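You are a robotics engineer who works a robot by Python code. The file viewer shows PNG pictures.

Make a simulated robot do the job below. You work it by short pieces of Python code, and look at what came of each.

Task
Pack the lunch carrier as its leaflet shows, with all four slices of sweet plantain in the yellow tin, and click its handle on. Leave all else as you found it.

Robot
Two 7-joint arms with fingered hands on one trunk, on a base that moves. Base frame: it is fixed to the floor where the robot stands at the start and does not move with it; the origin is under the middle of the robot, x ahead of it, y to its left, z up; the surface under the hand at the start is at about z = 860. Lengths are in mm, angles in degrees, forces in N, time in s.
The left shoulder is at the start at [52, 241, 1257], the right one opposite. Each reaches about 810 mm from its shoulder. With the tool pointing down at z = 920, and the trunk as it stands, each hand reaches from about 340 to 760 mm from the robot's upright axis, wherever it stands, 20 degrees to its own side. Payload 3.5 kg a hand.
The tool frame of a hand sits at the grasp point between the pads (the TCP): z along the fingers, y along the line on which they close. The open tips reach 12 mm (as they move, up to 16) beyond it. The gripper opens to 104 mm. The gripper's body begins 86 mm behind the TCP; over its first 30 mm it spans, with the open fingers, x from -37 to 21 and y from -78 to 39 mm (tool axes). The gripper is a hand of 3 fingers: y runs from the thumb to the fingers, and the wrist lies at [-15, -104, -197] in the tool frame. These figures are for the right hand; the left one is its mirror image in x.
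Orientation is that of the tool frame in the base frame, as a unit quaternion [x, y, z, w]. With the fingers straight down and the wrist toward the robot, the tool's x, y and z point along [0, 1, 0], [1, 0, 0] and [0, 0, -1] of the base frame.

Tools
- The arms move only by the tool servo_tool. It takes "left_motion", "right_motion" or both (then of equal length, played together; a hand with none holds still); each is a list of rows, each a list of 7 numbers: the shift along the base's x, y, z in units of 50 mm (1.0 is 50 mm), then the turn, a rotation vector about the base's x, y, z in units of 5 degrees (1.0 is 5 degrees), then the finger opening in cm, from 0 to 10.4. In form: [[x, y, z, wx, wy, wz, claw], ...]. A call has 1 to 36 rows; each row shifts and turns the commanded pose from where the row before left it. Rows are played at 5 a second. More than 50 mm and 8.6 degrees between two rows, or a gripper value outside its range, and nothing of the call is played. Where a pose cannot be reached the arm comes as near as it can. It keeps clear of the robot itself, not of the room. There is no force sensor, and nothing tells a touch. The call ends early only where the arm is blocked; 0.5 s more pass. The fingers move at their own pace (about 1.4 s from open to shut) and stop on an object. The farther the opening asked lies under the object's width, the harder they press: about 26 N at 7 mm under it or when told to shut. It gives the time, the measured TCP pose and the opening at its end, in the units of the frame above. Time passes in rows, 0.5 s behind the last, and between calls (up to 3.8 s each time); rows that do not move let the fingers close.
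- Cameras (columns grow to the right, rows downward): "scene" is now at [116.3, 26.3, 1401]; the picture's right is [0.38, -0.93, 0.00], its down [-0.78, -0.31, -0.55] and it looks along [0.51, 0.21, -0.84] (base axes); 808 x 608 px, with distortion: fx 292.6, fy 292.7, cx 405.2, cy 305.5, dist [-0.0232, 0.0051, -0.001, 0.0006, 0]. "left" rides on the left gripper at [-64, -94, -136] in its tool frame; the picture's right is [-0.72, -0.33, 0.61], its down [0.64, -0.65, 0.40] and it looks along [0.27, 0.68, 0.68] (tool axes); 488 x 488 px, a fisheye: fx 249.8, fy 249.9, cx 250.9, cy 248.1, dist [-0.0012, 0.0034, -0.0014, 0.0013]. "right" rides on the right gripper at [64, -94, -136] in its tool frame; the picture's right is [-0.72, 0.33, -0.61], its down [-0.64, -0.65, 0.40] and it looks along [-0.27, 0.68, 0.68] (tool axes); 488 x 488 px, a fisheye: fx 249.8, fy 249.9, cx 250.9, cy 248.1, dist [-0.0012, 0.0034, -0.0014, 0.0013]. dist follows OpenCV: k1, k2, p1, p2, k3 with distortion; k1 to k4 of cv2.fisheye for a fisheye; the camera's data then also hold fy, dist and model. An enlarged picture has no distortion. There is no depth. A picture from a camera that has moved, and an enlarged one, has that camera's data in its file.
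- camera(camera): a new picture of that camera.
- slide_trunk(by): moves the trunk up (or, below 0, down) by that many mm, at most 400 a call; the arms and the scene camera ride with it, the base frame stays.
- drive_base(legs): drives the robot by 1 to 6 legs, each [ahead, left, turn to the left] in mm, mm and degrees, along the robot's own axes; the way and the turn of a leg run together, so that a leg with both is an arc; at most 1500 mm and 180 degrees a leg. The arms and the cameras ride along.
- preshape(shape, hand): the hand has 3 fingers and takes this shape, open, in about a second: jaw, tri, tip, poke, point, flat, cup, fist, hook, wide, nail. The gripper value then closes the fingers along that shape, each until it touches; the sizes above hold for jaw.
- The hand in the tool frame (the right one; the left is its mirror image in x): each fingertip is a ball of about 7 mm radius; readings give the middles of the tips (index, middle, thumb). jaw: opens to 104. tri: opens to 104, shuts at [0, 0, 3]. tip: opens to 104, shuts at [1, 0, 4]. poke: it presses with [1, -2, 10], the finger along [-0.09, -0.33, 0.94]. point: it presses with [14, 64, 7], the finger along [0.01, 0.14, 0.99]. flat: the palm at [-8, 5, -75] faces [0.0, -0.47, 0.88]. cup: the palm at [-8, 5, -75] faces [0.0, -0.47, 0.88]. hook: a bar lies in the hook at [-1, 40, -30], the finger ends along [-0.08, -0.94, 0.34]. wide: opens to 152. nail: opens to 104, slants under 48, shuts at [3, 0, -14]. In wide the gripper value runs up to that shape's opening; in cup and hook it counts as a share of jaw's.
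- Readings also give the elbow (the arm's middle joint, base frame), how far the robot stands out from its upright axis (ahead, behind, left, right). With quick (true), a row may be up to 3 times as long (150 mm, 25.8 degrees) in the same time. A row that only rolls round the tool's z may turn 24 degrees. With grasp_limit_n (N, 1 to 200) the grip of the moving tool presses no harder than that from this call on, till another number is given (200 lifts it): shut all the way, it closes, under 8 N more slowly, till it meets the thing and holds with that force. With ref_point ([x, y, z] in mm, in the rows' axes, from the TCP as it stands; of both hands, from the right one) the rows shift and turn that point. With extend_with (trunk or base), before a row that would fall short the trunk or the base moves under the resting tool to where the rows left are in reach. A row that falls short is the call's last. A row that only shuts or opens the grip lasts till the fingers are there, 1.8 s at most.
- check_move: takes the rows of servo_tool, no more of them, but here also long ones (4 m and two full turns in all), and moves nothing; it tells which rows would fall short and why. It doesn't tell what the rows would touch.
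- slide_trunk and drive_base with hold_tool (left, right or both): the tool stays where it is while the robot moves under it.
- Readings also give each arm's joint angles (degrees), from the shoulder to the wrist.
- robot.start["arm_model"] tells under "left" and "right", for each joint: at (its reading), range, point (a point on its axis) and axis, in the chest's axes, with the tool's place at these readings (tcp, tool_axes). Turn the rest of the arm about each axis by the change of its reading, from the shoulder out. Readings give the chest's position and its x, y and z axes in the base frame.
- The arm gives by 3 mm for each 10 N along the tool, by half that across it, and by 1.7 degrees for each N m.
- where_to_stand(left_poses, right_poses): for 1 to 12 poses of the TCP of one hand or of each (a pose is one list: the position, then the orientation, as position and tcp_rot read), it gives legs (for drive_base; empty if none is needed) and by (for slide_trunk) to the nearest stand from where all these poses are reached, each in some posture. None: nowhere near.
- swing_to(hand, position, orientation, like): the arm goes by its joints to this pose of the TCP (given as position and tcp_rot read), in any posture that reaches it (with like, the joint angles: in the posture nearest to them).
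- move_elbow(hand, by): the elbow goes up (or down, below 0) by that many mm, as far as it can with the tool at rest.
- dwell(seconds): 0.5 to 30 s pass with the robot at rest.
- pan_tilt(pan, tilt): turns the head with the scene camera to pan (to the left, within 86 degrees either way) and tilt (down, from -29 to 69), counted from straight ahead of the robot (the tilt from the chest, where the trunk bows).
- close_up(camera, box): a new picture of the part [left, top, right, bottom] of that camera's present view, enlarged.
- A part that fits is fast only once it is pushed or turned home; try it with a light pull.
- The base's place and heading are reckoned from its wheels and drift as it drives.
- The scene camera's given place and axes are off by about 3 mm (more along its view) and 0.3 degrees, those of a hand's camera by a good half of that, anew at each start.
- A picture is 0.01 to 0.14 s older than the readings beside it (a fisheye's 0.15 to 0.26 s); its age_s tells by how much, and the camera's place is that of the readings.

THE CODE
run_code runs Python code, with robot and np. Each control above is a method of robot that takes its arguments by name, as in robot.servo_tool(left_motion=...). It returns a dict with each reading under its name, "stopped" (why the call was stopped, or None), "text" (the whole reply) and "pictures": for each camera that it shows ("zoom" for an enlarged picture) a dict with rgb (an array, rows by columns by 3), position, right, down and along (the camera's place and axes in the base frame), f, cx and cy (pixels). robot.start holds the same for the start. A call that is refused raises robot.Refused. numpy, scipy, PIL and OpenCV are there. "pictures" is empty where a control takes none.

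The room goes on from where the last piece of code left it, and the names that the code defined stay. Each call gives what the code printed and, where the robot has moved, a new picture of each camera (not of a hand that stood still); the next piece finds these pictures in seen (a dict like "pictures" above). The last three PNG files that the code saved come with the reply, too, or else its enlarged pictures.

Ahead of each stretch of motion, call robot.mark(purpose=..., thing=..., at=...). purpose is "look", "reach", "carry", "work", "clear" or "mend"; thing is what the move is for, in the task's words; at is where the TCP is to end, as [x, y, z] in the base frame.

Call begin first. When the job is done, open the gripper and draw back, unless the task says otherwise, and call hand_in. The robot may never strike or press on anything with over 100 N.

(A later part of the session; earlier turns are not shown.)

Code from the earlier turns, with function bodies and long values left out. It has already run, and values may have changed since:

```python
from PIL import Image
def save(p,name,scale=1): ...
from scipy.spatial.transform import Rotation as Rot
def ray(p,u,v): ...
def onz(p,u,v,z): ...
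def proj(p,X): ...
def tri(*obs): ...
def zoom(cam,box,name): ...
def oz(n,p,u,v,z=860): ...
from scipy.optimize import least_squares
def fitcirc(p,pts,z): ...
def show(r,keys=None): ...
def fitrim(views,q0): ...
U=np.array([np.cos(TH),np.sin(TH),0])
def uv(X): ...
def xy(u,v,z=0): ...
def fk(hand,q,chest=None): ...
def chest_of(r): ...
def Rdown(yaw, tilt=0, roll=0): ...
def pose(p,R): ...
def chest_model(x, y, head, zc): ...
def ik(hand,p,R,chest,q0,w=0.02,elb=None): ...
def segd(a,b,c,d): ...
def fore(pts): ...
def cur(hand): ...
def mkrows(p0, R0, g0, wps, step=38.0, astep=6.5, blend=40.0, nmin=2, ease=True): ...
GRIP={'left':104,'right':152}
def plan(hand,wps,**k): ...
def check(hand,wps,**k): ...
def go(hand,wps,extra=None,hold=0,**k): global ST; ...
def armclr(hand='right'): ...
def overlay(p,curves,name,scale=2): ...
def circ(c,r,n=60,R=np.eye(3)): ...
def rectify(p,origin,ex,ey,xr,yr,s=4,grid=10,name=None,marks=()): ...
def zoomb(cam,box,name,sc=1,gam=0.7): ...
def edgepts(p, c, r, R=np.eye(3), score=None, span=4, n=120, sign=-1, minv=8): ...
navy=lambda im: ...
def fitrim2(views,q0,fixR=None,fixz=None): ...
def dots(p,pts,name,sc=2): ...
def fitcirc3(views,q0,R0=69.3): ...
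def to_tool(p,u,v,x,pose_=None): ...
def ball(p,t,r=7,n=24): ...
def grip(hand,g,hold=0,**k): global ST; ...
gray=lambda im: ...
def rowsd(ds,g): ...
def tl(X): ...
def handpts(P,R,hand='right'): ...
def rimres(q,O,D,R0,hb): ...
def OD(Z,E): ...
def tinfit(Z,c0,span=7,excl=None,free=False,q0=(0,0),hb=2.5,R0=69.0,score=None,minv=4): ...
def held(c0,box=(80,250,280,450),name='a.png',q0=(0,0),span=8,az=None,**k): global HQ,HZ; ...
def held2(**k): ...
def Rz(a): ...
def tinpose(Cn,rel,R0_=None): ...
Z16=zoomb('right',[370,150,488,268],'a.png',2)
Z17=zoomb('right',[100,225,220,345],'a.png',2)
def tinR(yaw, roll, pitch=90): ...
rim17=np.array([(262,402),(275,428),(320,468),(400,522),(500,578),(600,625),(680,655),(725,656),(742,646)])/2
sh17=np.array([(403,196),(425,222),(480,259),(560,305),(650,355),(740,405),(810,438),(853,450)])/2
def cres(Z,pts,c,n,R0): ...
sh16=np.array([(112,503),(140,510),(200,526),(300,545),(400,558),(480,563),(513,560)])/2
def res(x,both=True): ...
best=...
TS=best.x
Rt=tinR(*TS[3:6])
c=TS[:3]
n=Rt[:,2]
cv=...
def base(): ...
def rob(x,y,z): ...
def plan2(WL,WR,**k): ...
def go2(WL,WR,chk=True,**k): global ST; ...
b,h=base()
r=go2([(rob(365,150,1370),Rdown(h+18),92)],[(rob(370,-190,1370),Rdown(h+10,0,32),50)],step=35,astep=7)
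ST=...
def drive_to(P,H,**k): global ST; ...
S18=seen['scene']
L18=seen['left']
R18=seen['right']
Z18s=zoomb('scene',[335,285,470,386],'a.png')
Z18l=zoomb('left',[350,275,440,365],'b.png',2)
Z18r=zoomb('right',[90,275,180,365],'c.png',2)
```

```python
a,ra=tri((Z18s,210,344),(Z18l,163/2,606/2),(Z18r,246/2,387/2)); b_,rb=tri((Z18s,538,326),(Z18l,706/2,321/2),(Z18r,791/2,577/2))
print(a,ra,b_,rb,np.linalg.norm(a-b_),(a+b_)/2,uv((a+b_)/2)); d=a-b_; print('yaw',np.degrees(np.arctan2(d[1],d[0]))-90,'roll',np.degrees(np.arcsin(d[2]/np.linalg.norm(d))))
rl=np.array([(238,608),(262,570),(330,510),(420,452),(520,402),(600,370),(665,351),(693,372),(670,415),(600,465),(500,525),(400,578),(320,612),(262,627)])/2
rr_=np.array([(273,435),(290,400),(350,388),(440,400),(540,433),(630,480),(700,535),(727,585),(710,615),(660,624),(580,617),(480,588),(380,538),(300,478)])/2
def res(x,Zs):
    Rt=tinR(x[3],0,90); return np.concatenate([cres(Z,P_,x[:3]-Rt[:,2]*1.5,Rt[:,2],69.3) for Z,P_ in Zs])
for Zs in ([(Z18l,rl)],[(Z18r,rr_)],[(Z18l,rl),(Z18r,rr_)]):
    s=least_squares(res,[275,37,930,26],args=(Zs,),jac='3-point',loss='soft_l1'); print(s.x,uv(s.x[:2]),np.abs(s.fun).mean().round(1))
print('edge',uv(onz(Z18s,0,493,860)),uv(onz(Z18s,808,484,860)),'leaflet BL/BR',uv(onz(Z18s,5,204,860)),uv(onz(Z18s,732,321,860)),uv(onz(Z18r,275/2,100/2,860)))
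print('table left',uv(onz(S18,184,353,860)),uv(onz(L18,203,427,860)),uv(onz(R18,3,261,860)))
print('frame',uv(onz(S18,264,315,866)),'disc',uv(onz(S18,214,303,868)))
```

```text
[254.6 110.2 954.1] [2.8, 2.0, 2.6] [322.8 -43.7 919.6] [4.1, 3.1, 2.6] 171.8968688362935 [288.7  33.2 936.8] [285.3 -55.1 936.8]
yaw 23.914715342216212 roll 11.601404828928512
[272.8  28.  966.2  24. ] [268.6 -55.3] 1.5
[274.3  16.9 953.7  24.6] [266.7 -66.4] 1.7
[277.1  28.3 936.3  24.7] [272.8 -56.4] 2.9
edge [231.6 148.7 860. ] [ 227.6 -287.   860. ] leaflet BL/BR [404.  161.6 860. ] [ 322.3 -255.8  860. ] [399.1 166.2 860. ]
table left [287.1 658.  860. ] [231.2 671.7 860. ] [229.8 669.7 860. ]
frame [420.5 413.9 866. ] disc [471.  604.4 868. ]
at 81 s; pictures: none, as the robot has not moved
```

```python
TC=np.array([277.5,27,930.]); TY=24.3
ey=Rdown(TY)[:,1]
Pp=TC+ey*36+[0,0,55]
b,h=base(); ql=np.array(ST['left_joint angles']); qr=np.array(ST['right_joint angles'])
for zc in (1400,1450):
    q,err,pts=ik('left',Pp,Rdown(TY),chest_model(b[0],b[1],h,zc),ql); print(zc,'pick err %.1f'%err,q.round(0),uv(pts[3]),uv(pts[5]))
# lay-down at A
AC=xy(305,580); FA=17.5+14; ef=Rdown(FA)[:,1]
for st in ((-75,480,5),(-75,500,12)):
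  bb=xy(*st[:2]); print(st)
  for zc in (1330,1380):
    chh=chest_model(bb[0],bb[1],st[2],zc); qq=q.copy()
    for t,P in ((0,xy(275,560,995)),(-35,AC-ef*25+[0,0,1000]),(-70,AC+ef*43+[0,0,935]),(-70,AC+ef*45+[0,0,902])):
        qq,err,pts=ik('left',P,Rdown(FA,t),chh,qq); print(' ',zc,t,'err %.1f'%err,qq.round(0),uv(pts[3]),uv(pts[5]))
  for C,zc in ((AC+[0,0,912],1380),(AC+[0,0,1000],1470),(xy(415,420,1125),1590),(xy(415,420,915),1380)):
    chh=chest_model(bb[0],bb[1],st[2],zc)
    for hand,sg,q0 in (('left',1,ql),('right',-1,qr)):
        qq,err,pts=ik(hand,C+sg*Rdown(22)[:,0]*86,Rdown(22,0,-sg*32),chh,[20,30,-20,90,30,-60,20]); print('   ',hand,zc,'err %.1f'%err,qq.round(0),uv(pts[3]),uv(pts[5]),'axis dist %.0f'%np.linalg.norm((pts[5]-bb)[:2]))
```

```text
1400 pick err 0.0 [ 42.  25. -77. 109.   7. -96.  92.] [ 174.2  227.6 1184.9] [ 203.   -50.8 1182.2]
1450 pick err 0.0 [ 38.  24. -79. 100.   4. -87.  94.] [ 157.8  222.2 1224.4] [ 203.   -50.8 1182.2]
(-75, 480, 5)
  1330 0 err 0.0 [  65.   36.  -98.  139.   26. -115.  124.] [ 275.9  808.4 1198.8] [ 170.   549.4 1192.2]
  1330 -35 err 0.0 [ 64.  49. -79. 124.  66. -91.  99.] [ 255.3  870.8 1227. ] [ 303.8  595.3 1221.5]
  1330 -70 err 0.0 [ 57.  33. -70.  64.  90. -96.  53.] [ 269.2  796.9 1179.1] [ 488.2  641.2 1100.7]
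  1330 -70 err 0.0 [ 56.  29. -71.  55.  89. -93.  48.] [ 268.1  779.2 1168.1] [ 490.2  641.7 1067.7]
  1380 0 err 0.0 [  34.   36.  -77.  132.    3. -112.  101.] [ 188.2  826.8 1160.4] [ 169.9  549.4 1192.2]
  1380 -35 err 0.0 [  35.   40.  -53.  118.   49. -102.   85.] [ 195.6  850.2 1181.2] [ 303.8  595.2 1221.5]
  1380 -70 err 0.0 [  46.   21.  -46.   48.   66. -102.   42.] [ 243.7  748.7 1184.3] [ 488.2  641.2 1100.7]
  1380 -70 err 0.0 [ 49.  16. -47.  34.  64. -96.  34.] [ 249.9  719.9 1187.9] [ 490.2  641.7 1067.6]
    left 1380 err 0.0 [-29.  23.   4. 116.  36. -38.  26.] [ -78.   851.2 1128.7] [ 184.9  774.4 1071.3] axis dist 393
    right 1380 err 0.0 [  8.  -1. -38.  89.  16. -48.  27.] [ -35.9  249.2 1081. ] [ 216.8  369.1 1071.3] axis dist 312
    left 1470 err 0.0 [-29.  23.   4. 114.  36. -38.  27.] [ -78.2  852.2 1214.5] [ 184.9  774.4 1159.3] axis dist 393
    right 1470 err 0.0 [  8.  -1. -38.  87.  18. -47.  27.] [ -36.4  250.9 1173.8] [ 216.8  369.1 1159.3] axis dist 312
    left 1590 err 0.0 [  2.   7. -14.  92.  12. -47.  40.] [  42.7  735.5 1293.4] [ 294.9  614.5 1284.3] axis dist 394
    right 1590 err 0.0 [ 29.   4. -23.  56.  50. -48.  -5.] [  53.8  196.6 1344.5] [ 326.8  209.2 1284.3] axis dist 485
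    left 1380 err 0.0 [  1.   7. -13.  98.  11. -48.  40.] [  42.5  735.4 1078.6] [ 294.9  614.5 1074.3] axis dist 394
    right 1380 err 0.0 [ 27.   7. -26.  67.  48. -49.   1.] [  51.7  180.6 1117.2] [ 326.8  209.2 1074.3] axis dist 485
(-75, 500, 12)
  1330 0 err 0.0 [  61.   26.  -93.  131.   24. -115.  114.] [ 242.   819.4 1176.6] [ 170.   549.4 1192.2]
  1330 -35 err 0.0 [  59.   34.  -71.  116.   62. -100.   93.] [ 229.7  862.9 1187.1] [ 303.8  595.2 1221.5]
  1330 -70 err 0.0 [  59.   16.  -63.   48.   79. -102.   47.] [ 249.6  769.6 1170.5] [ 488.2  641.2 1100.7]
  1330 -70 err 0.0 [ 59.  11. -65.  36.  77. -97.  40.] [ 249.6  744.  1167.3] [ 490.2  641.7 1067.7]
  1380 0 err 0.0 [  38.   26.  -79.  124.    3. -110.   96.] [ 166.4  826.3 1151.9] [ 169.9  549.4 1192.2]
  1380 -35 err 0.0 [  39.   27.  -55.  110.   44. -106.   80.] [ 175.2  837.  1163.7] [ 303.8  595.2 1221.5]
  1380 -70 err 0.2 [ 57.   2. -46.  19.  57. -97.  30.] [ 243.1  702.4 1221.7] [ 488.   641.2 1100.8]
  1380 -70 err 11.4 [ 57.  -1. -46.  11.  56. -90.  26.] [ 241.3  689.4 1222.1] [ 476.4  644.6 1077.1]
    left 1380 err 0.0 [-19.  23.  -6. 113.  31. -42.  29.] [ -79.3  858.6 1109.2] [ 184.9  774.5 1071.3] axis dist 378
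    right 1380 err 0.0 [  3.   5. -32.  97.  17. -48.  30.] [ -32.9  242.9 1077.7] [ 216.8  369.1 1071.3] axis dist 320
    left 1470 err 0.0 [-19.  23.  -7. 111.  31. -42.  29.] [ -79.3  858.9 1196.9] [ 184.9  774.5 1159.3] axis dist 378
    right 1470 err 0.0 [  4.   5. -32.  94.  18. -48.  29.] [ -33.4  244.2 1169.6] [ 216.8  369.1 1159.3] axis dist 320
    left 1590 err 0.0 [  9.   2. -21.  83.  11. -46.  39.] [  41.9  733.1 1299.3] [ 294.9  614.5 1284.3] axis dist 387
    right 1590 err 0.0 [ 22.  14. -20.  66.  53. -48.  -1.] [  52.   186.6 1332.2] [ 326.8  209.2 1284.3] axis dist 496
    left 1380 err 0.0 [  8.   2. -20.  90.   9. -47.  39.] [  42.1  734.4 1081.3] [ 294.9  614.5 1074.3] axis dist 387
    right 1380 err 0.0 [ 21.  16. -21.  75.  51. -49.   5.] [  51.8  172.3 1110.9] [ 326.8  209.2 1074.3] axis dist 496
at 81 s; pictures: none, as the robot has not moved
```

```python
robot.mark(purpose='mend',thing='red tin',at=[float(x) for x in Pp])
ST=robot.slide_trunk(by=-255); show(ST,['_pos','chest p'])
r=go('left',[(Pp+[0,0,55],Rdown(TY),94)],step=28)
Z19=zoomb('left',[210,220,450,460],'a.png',2)
```

```text
stopped None
left_position [258.2, 92.7, 1115.0]
right_position [301.3, -248.8, 1117.3]
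chest position [-76.9, -99.1, 1392.7]
stopped None | pos [ 308.7   39.9 1041. ] err [-1.6 -1.9  1. ] rot err [-0.2 -0.   0. ] grip 96.0 
 joints [50.4, 26.5, -77.0, 116.6, 16.6, -103.9, 93.2] elbow [122.0, 277.1, 1211.4] tips [[-6.0, 49.0, 6.5], [10.2, 54.2, 4.3], [-0.2, -55.4, 2.3]] chest [-76.4, -96.9, 1392.1]
at 87 s; pictures: scene, right, left, a.png
```

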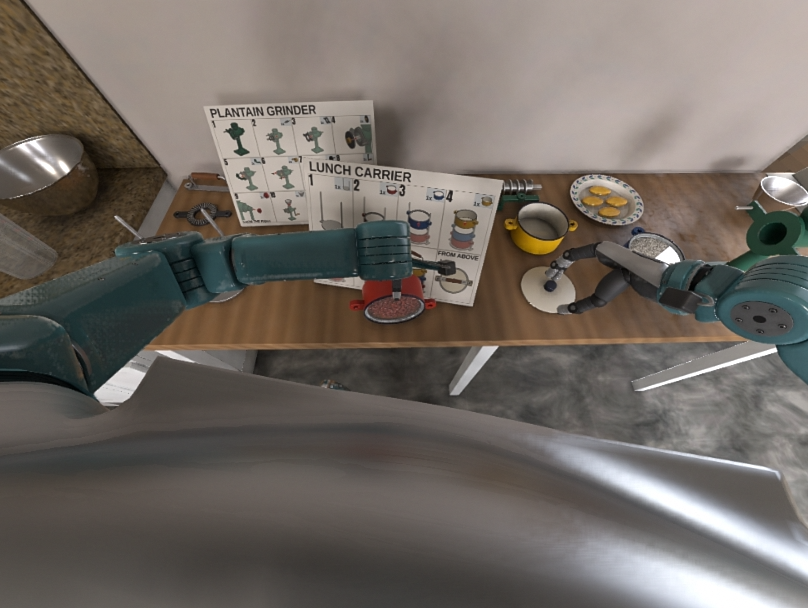

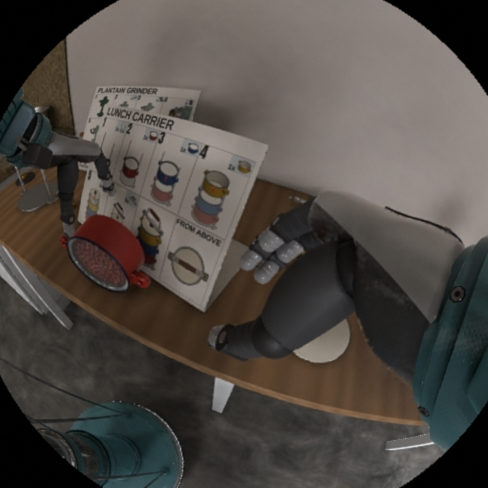

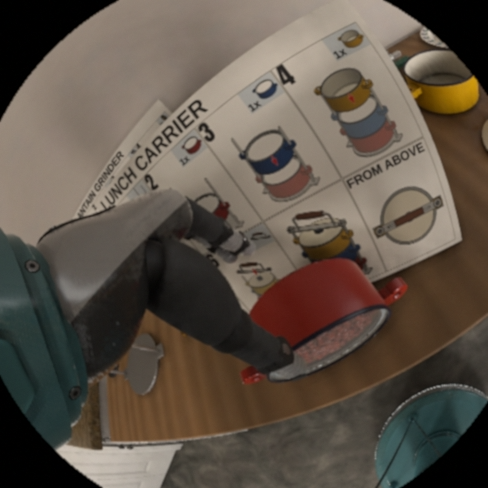

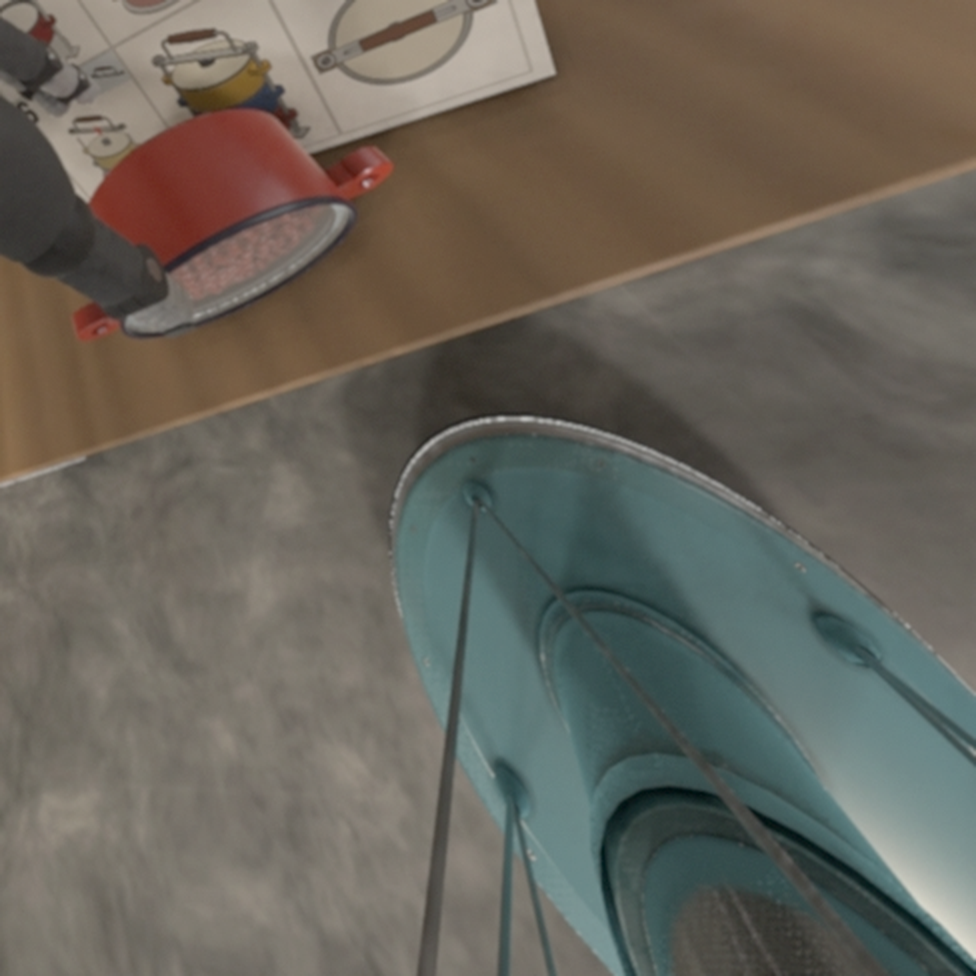

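```python
Z19=zoomb('left',[232,232,412,402],'a.png',2); Z19r=zoomb('right',[45,170,175,300],'b.png',2); Z19s=zoomb('scene',[335,235,470,336],'c.png')
```

```text
at 87 s; pictures: a.png, b.png, c.png
```

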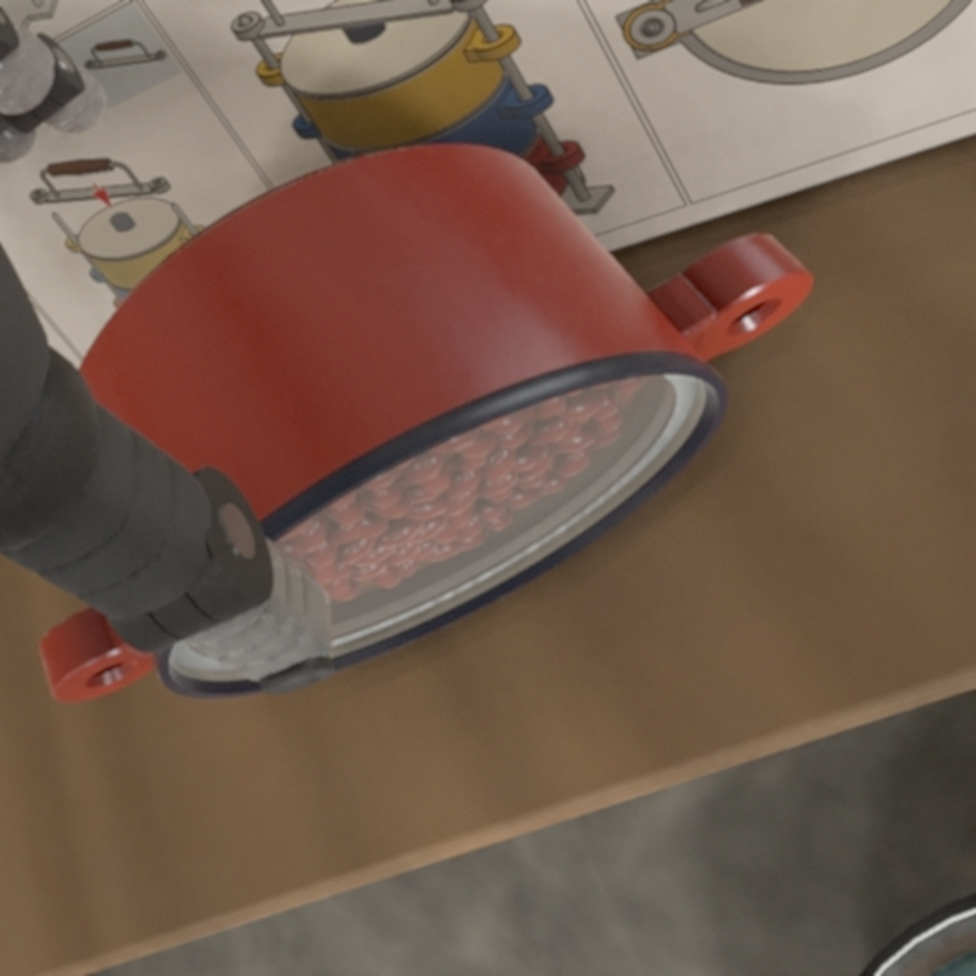

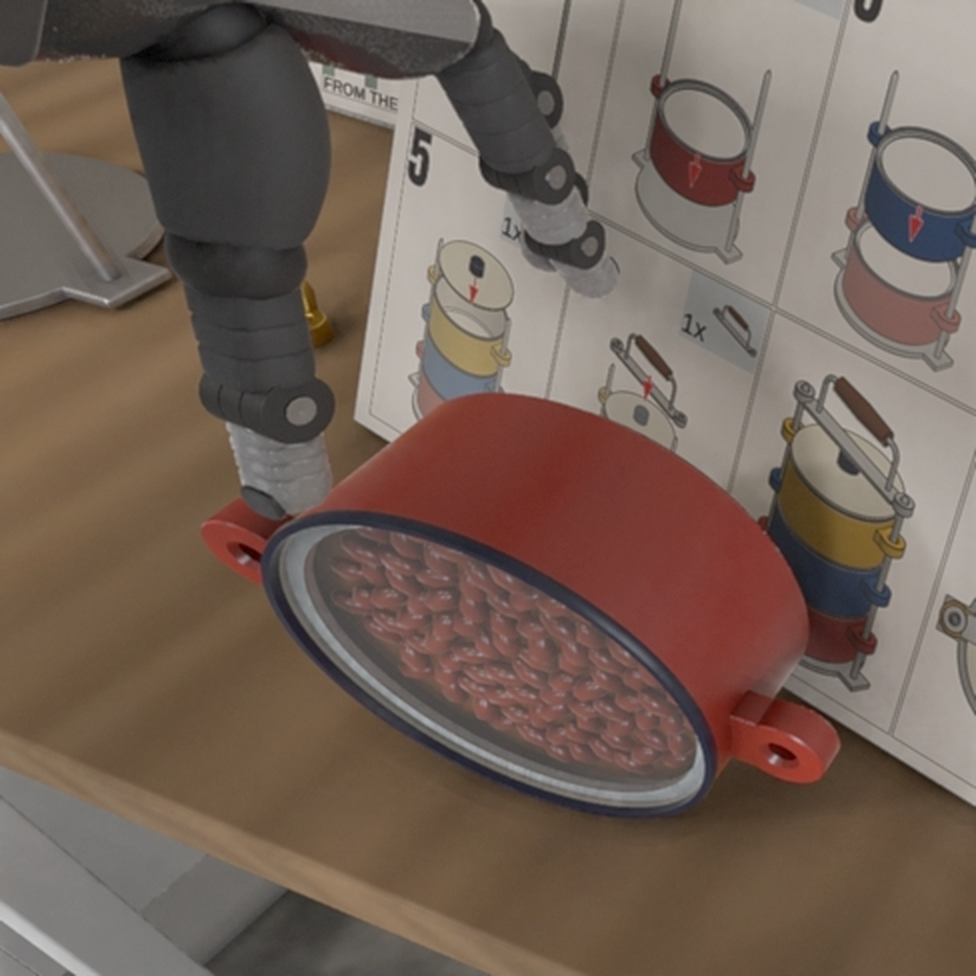

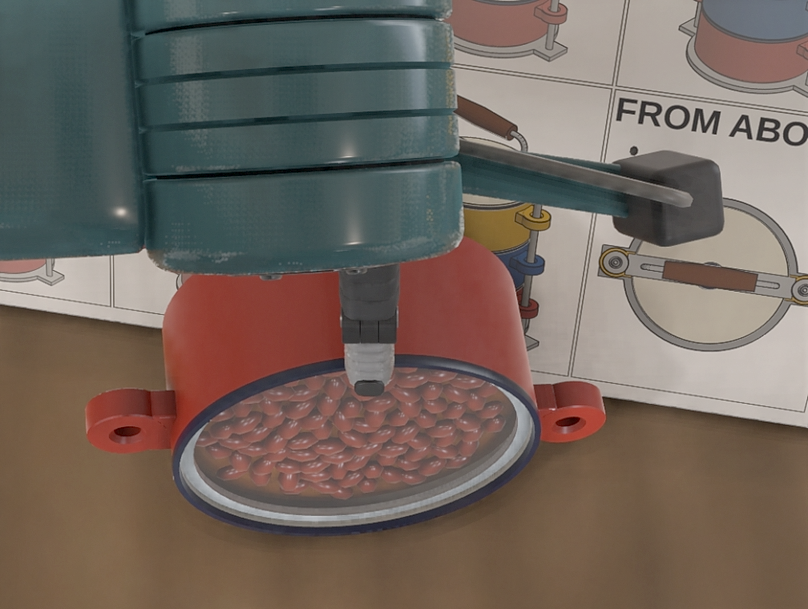

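```python
a,ra=tri((Z19s,125,433),(Z19,108/2,673/2),(Z19r,243/2,552/2)); b_,rb=tri((Z19s,567,423),(Z19,751/2,317/2),(Z19r,781/2,754/2))
print(a,ra,b_,rb,np.linalg.norm(a-b_),(a+b_)/2); d=a-b_; print('yaw',np.degrees(np.arctan2(d[1],d[0]))-90,'roll',np.degrees(np.arcsin(d[2]/np.linalg.norm(d))))
p,R=cur('left'); tips=np.array(ST['left_fingertips'])@R.T+p
print('thumb',tips[2],tri((Z19s,369,371),(Z19,283/2,632/2),(Z19r,288/2,478/2)))
rl=np.array([(158,660),(290,503),(380,445),(480,397),(570,365),(650,352),(705,365),(727,400),(700,455),(630,517),(530,580),(420,636),(220,696),(175,690)])/2
rr_=np.array([(261,570),(280,528),(330,511),(400,515),(490,545),(590,600),(665,665),(712,735),(712,785),(680,813),(620,818),(540,800),(440,755),(340,685),(285,625)])/2
def res(x,Zs,R0=None):
    Rt=tinR(x[3],0,90); out=[]
    for Z,P_ in Zs:
        O,D=OD(Z,P_); n=Rt[:,2]; o=[]
        for h_ in (0,3.7):
            c=x[:3]-n*h_; t=((c-O)@n)/(D@n); o.append((np.linalg.norm(O+D*t[:,None]-c,axis=1)-(R0 or x[4]))*np.abs(D@n)**.5)
        out.append(np.minimum(*o))
    return np.concatenate(out)
for Zs in ([(Z19,rl)],[(Z19r,rr_)]):
    s=least_squares(res,[277,27,930,24,69.3],args=(Zs,69.3),loss='soft_l1'); print(s.x,np.abs(s.fun).mean().round(2),'in tool',R.T@(s.x[:3]-p))
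s=least_squares(res,[277,27,930,24,69.3],args=([(Z19,rl),(Z19r,rr_)],),loss='soft_l1'); print(s.x,np.abs(s.fun).mean().round(2),'in tool',R.T@(s.x[:3]-p))
```

```text
[253.5 109.9 954.3] [1.9, 1.1, 2.9] [322.6 -43.  917. ] [2.7, 1.2, 2.8] 171.9031850336369 [288.1  33.4 935.7]
yaw 24.3251634181388 roll 12.511176816048927
thumb [ 258.3   16.9 1038.7] (array([ 257.9,   14.6, 1042.2]), [1.0, 0.4, 0.9])
[278.1  29.6 933.   23.7  69.3] 0.35 in tool [  3.5 -32.  108. ]
[274.1  23.8 937.4  23.8  69.3] 0.27 in tool [ -0.1 -38.1 103.6]
[277.6  36.1 923.2  23.8  72.7] 1.07 in tool [  9.7 -29.8 117.8]
at 87 s; pictures: none, as the robot has not moved
```

```python
TC=np.array([277.8,29,932.7]); TY=24.0; ey=Rdown(TY)[:,1]; Pp=TC+ey*35+[0,0,54]-Rdown(TY)[:,0]*1
r=go('left',[(Pp,Rdown(TY),94)],step=15)
r=grip('left',0,hold=1)
Z20=zoomb('left',[225,190,425,390],'a.png',2); Z20r=zoomb('right',[45,170,175,300],'b.png',2)
```

```text
stopped None | pos [311.5  44.1 985.8] err [ 1.3  1.8 -0.9] rot err [0.  0.  0.1] grip 95.3 
 joints [45.8, 26.7, -79.8, 109.7, 11.2, -95.3, 93.7] elbow [103.9, 272.8, 1191.0] tips [[-6.0, 49.0, 6.5], [10.2, 54.2, 4.3], [-0.2, -55.4, 2.3]] chest [-76.3, -97.0, 1392.1]
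stopped None t 90.3 pos [311.1, 43.6, 986.3] grip 64.6 tips [[-6.0, 41.5, 7.4], [11.2, 38.1, 4.2], [-1.0, -32.1, 3.4]]
at 90 s; pictures: scene, left, a.png, b.png
```

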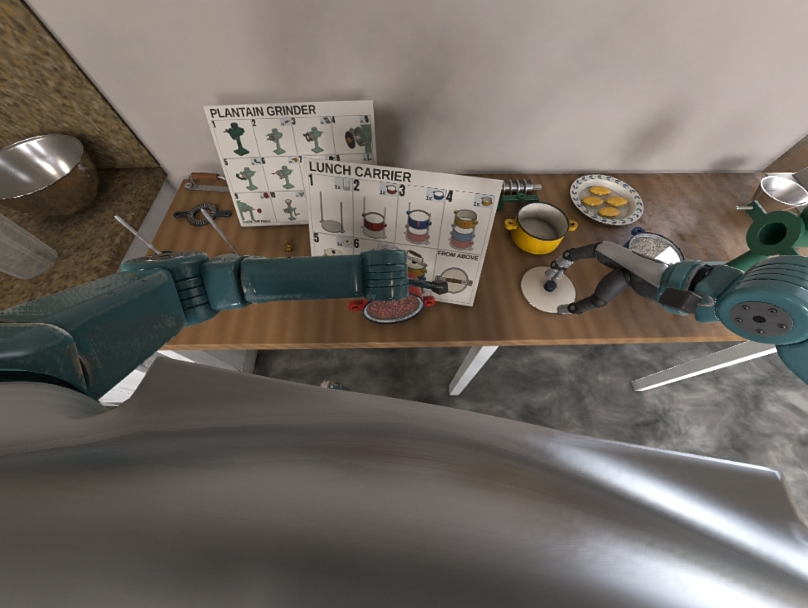

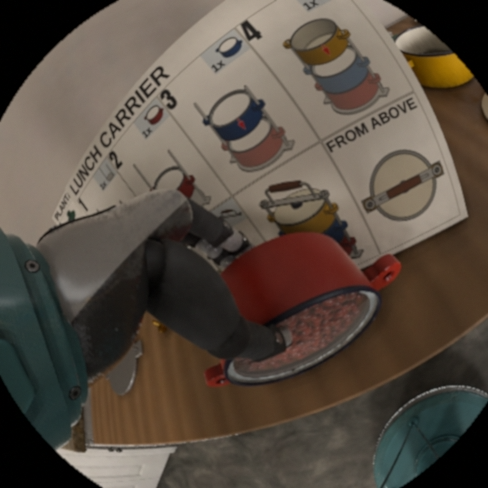

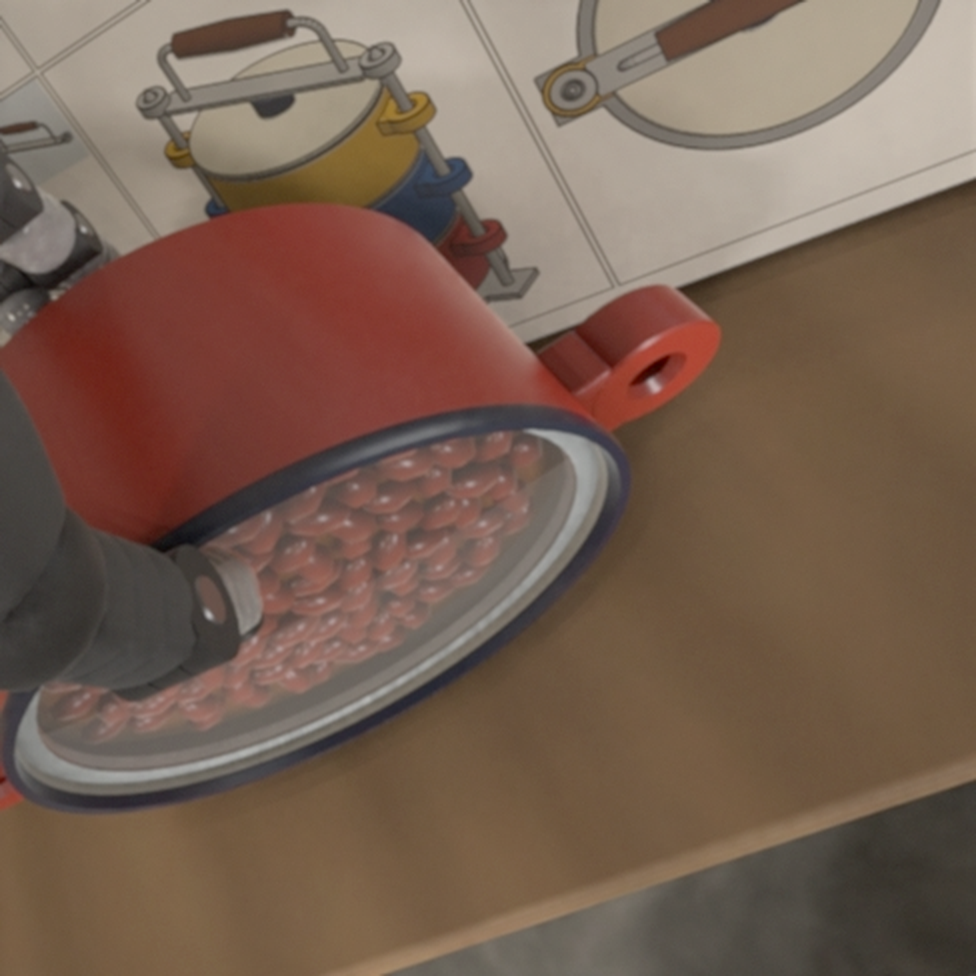

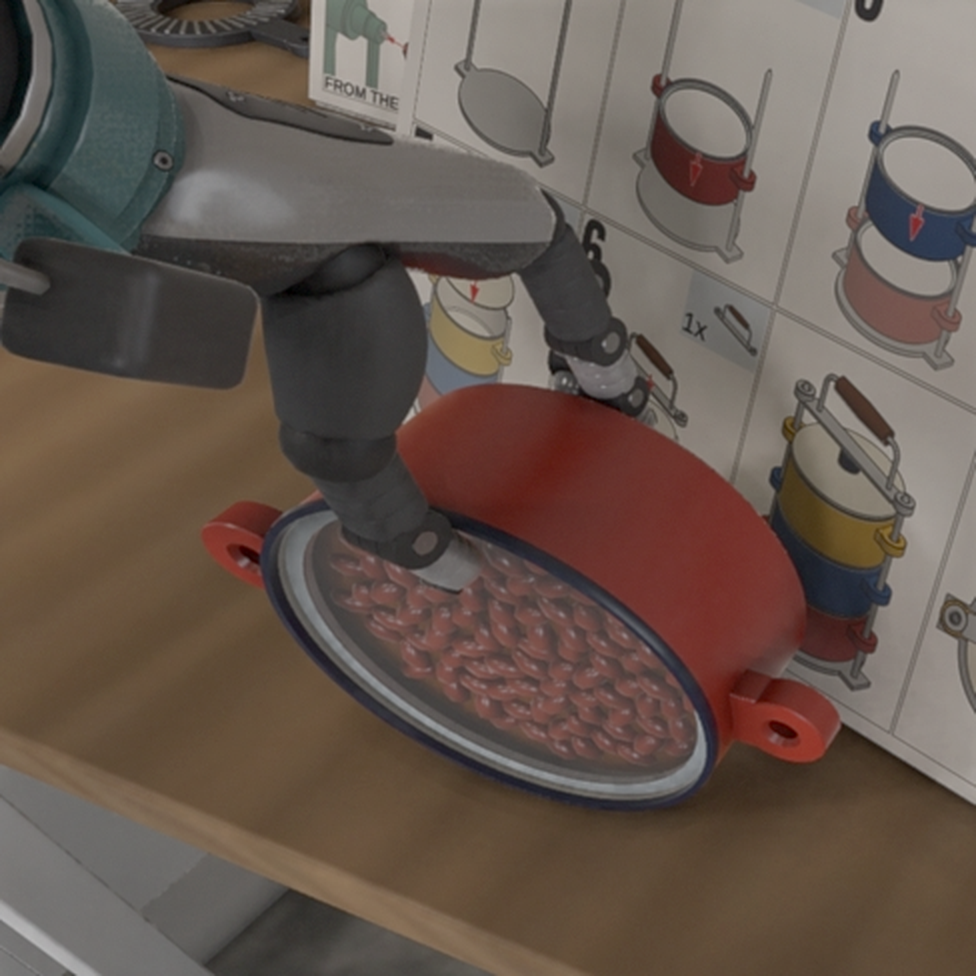

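```python
robot.mark(purpose='mend',thing='red tin',at=[float(x) for x in xy(348,590,902)])
p,R=cur('left')
r=go('left',[(p+[0,0,12],R,0),(p+[0,0,15]-U*40,R,0)],step=8,blend=4)
Z21=zoomb('left',[225,190,425,390],'a.png',2); Z21r=zoomb('right',[35,170,165,300],'b.png',2)
def cmp(A,B,name):
    a=A['rgb'].astype(float);b=B['rgb'].astype(float); im=np.stack([a.mean(2),b.mean(2),b.mean(2)],2); Image.fromarray(np.clip(255*(im/255)**.6,0,255).astype('uint8')).resize((976,976),Image.BICUBIC).save(name)
cmp(Z20,Z21,'c.png')
```

```text
stopped None | pos [ 272.7   32.9 1000.6] err [-0.3  1.3 -0.7] rot err [0.4 0.3 0.1] grip 61.2 
 joints [44.9, 26.5, -81.9, 118.0, 10.0, -103.3, 96.9] elbow [100.1, 274.9, 1187.6] tips [[-5.7, 38.9, 6.8], [11.2, 38.1, 4.2], [-1.8, -31.6, 2.9]] chest [-75.6, -98.0, 1390.2]
at 93 s; pictures: scene, left, a.png, b.png, c.png
```

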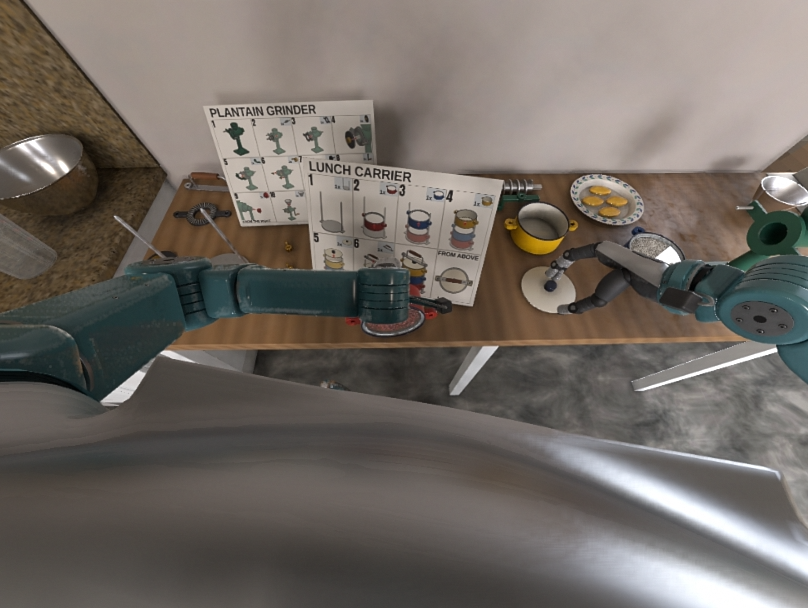

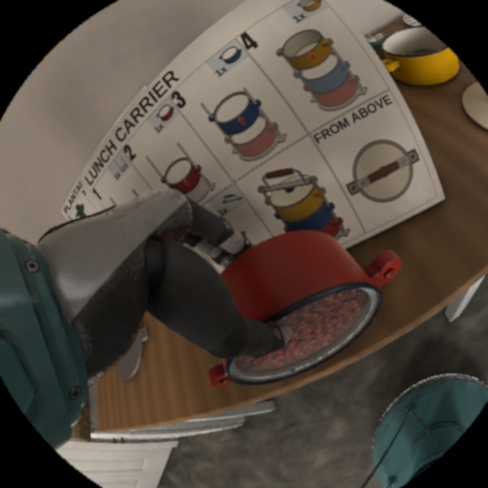

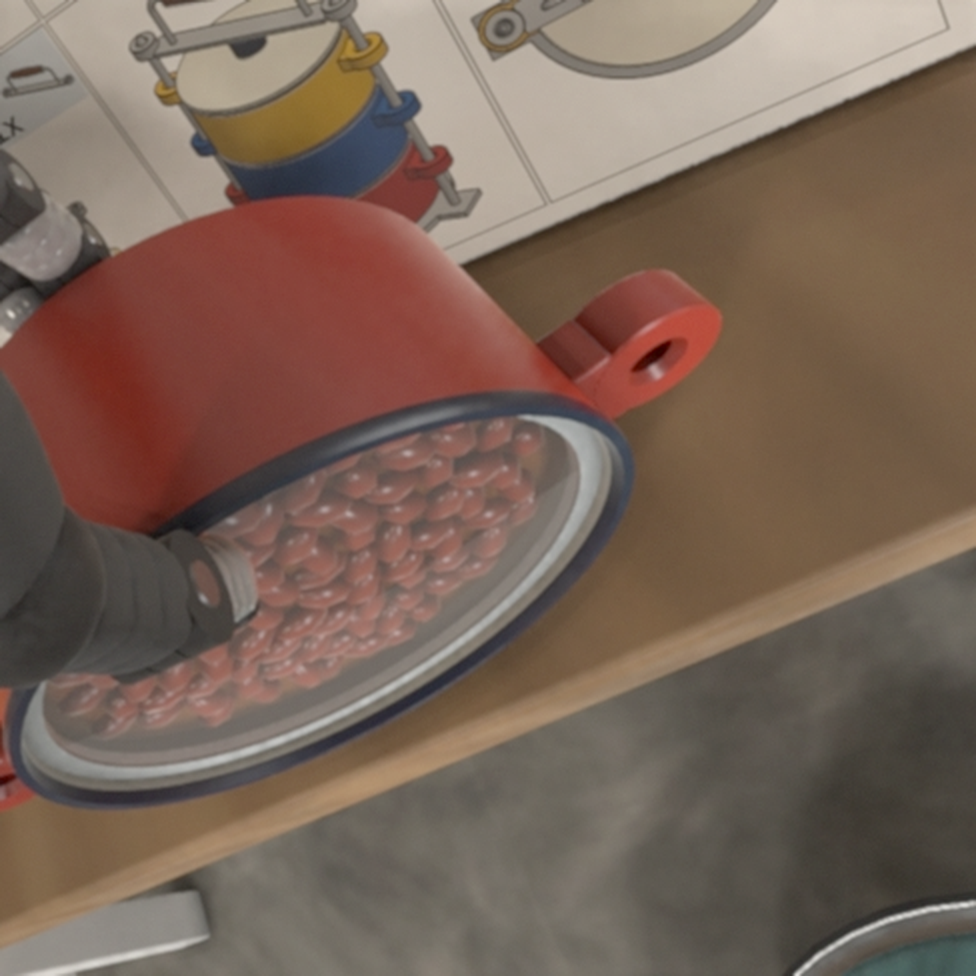

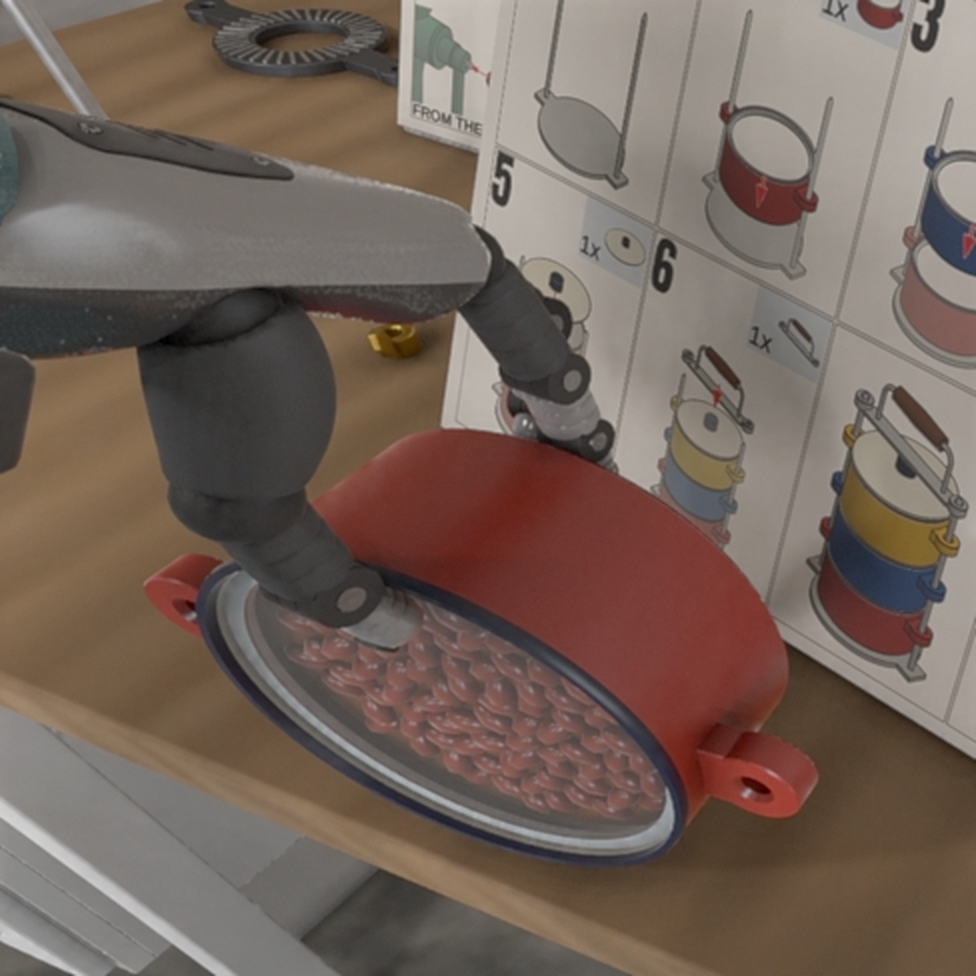

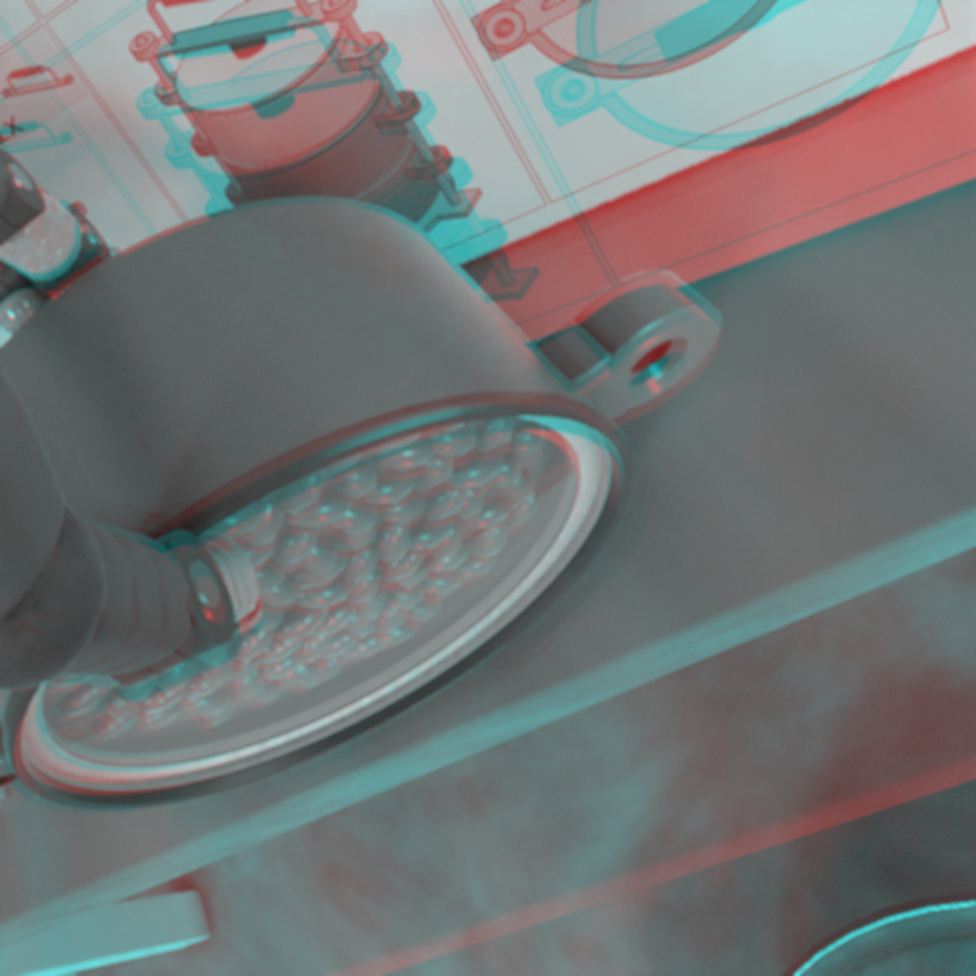

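```python
drive_to(xy(-78,490),5.5); show(ST,['left_pos','left_grip','left_fing'])
Z22=zoomb('left',[225,190,425,390],'a.png',2); cmp(Z21,Z22,'c.png')
```

```text
stopped None base table [-78.3 503.5] heading 6.4 wanted [-78. 490.] 5.5
stopped None
left_position [133.2, 591.9, 1000.6]
left_grip_width 60.7
left_fingertips [[-5.7, 38.9, 6.8], [10.9, 37.9, 6.0], [0.0, -31.7, 2.8]]
at 96 s; pictures: scene, right, left, a.png, c.png
```

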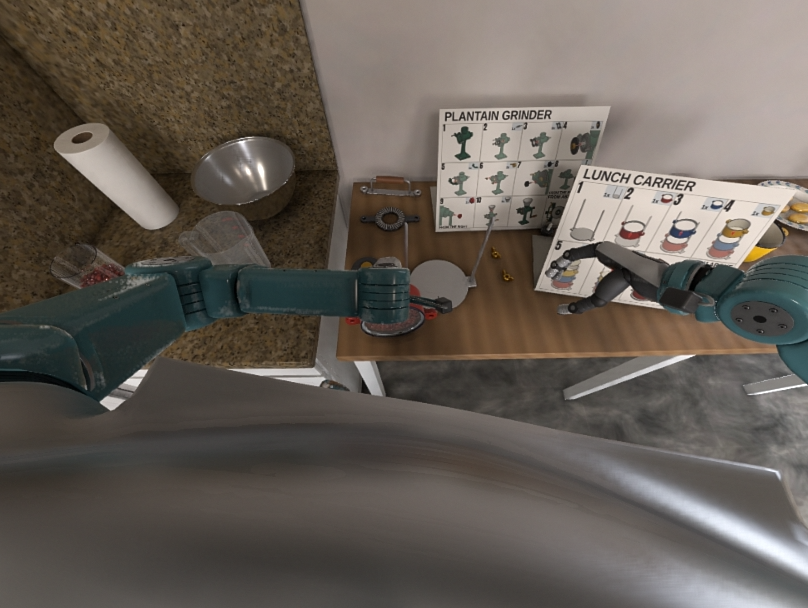

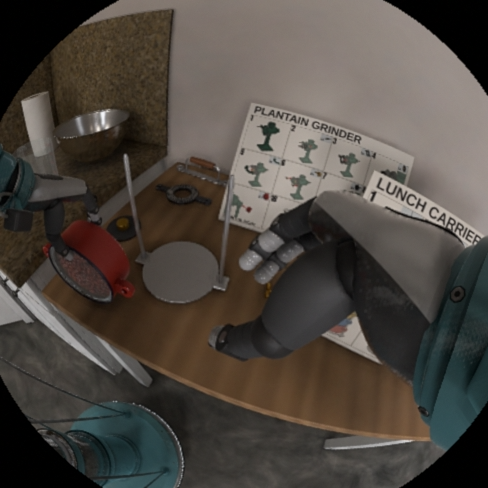

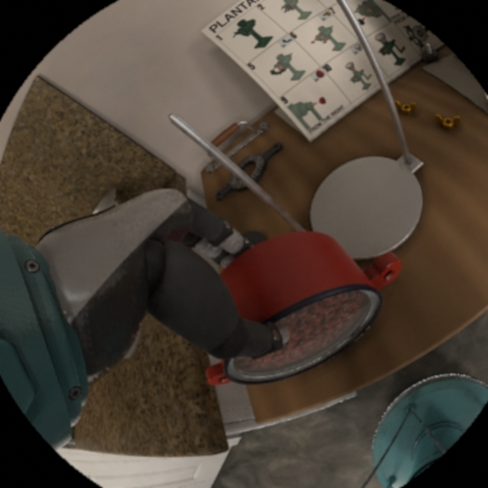

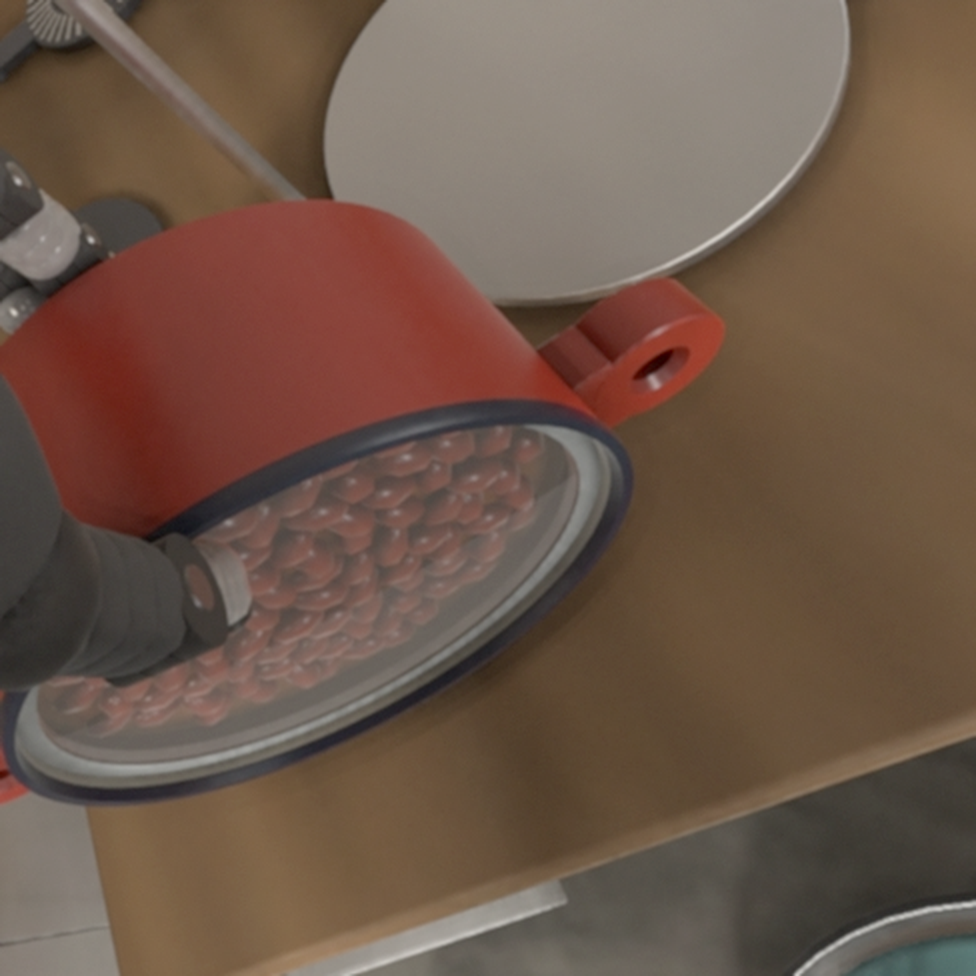

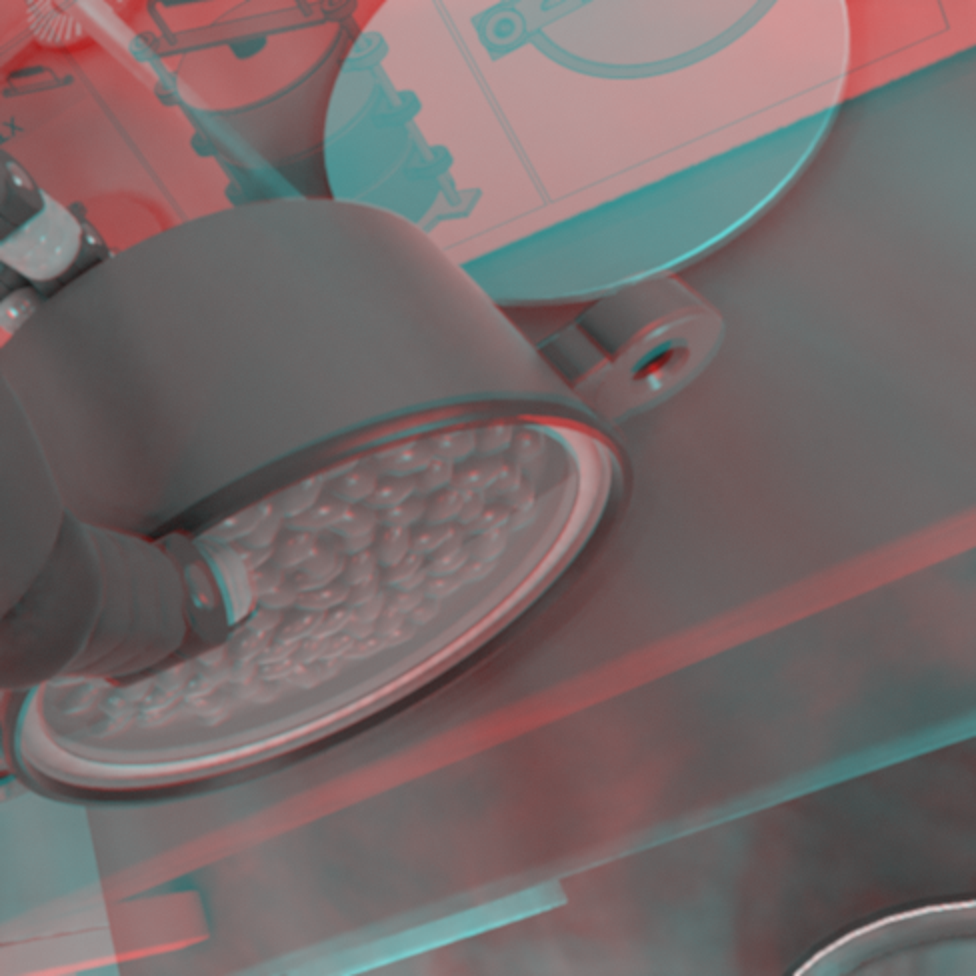

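```python
S22=seen['scene'];L22=seen['left'];R22=seen['right']
Z22s=zoomb('scene',[330,185,530,345],'a.png'); Z22r=zoomb('right',[40,145,250,325],'b.png',2); Z22l=zoomb('left',[150,0,440,270],'c.png',2)
```

```text
at 96 s; pictures: a.png, b.png, c.png
```

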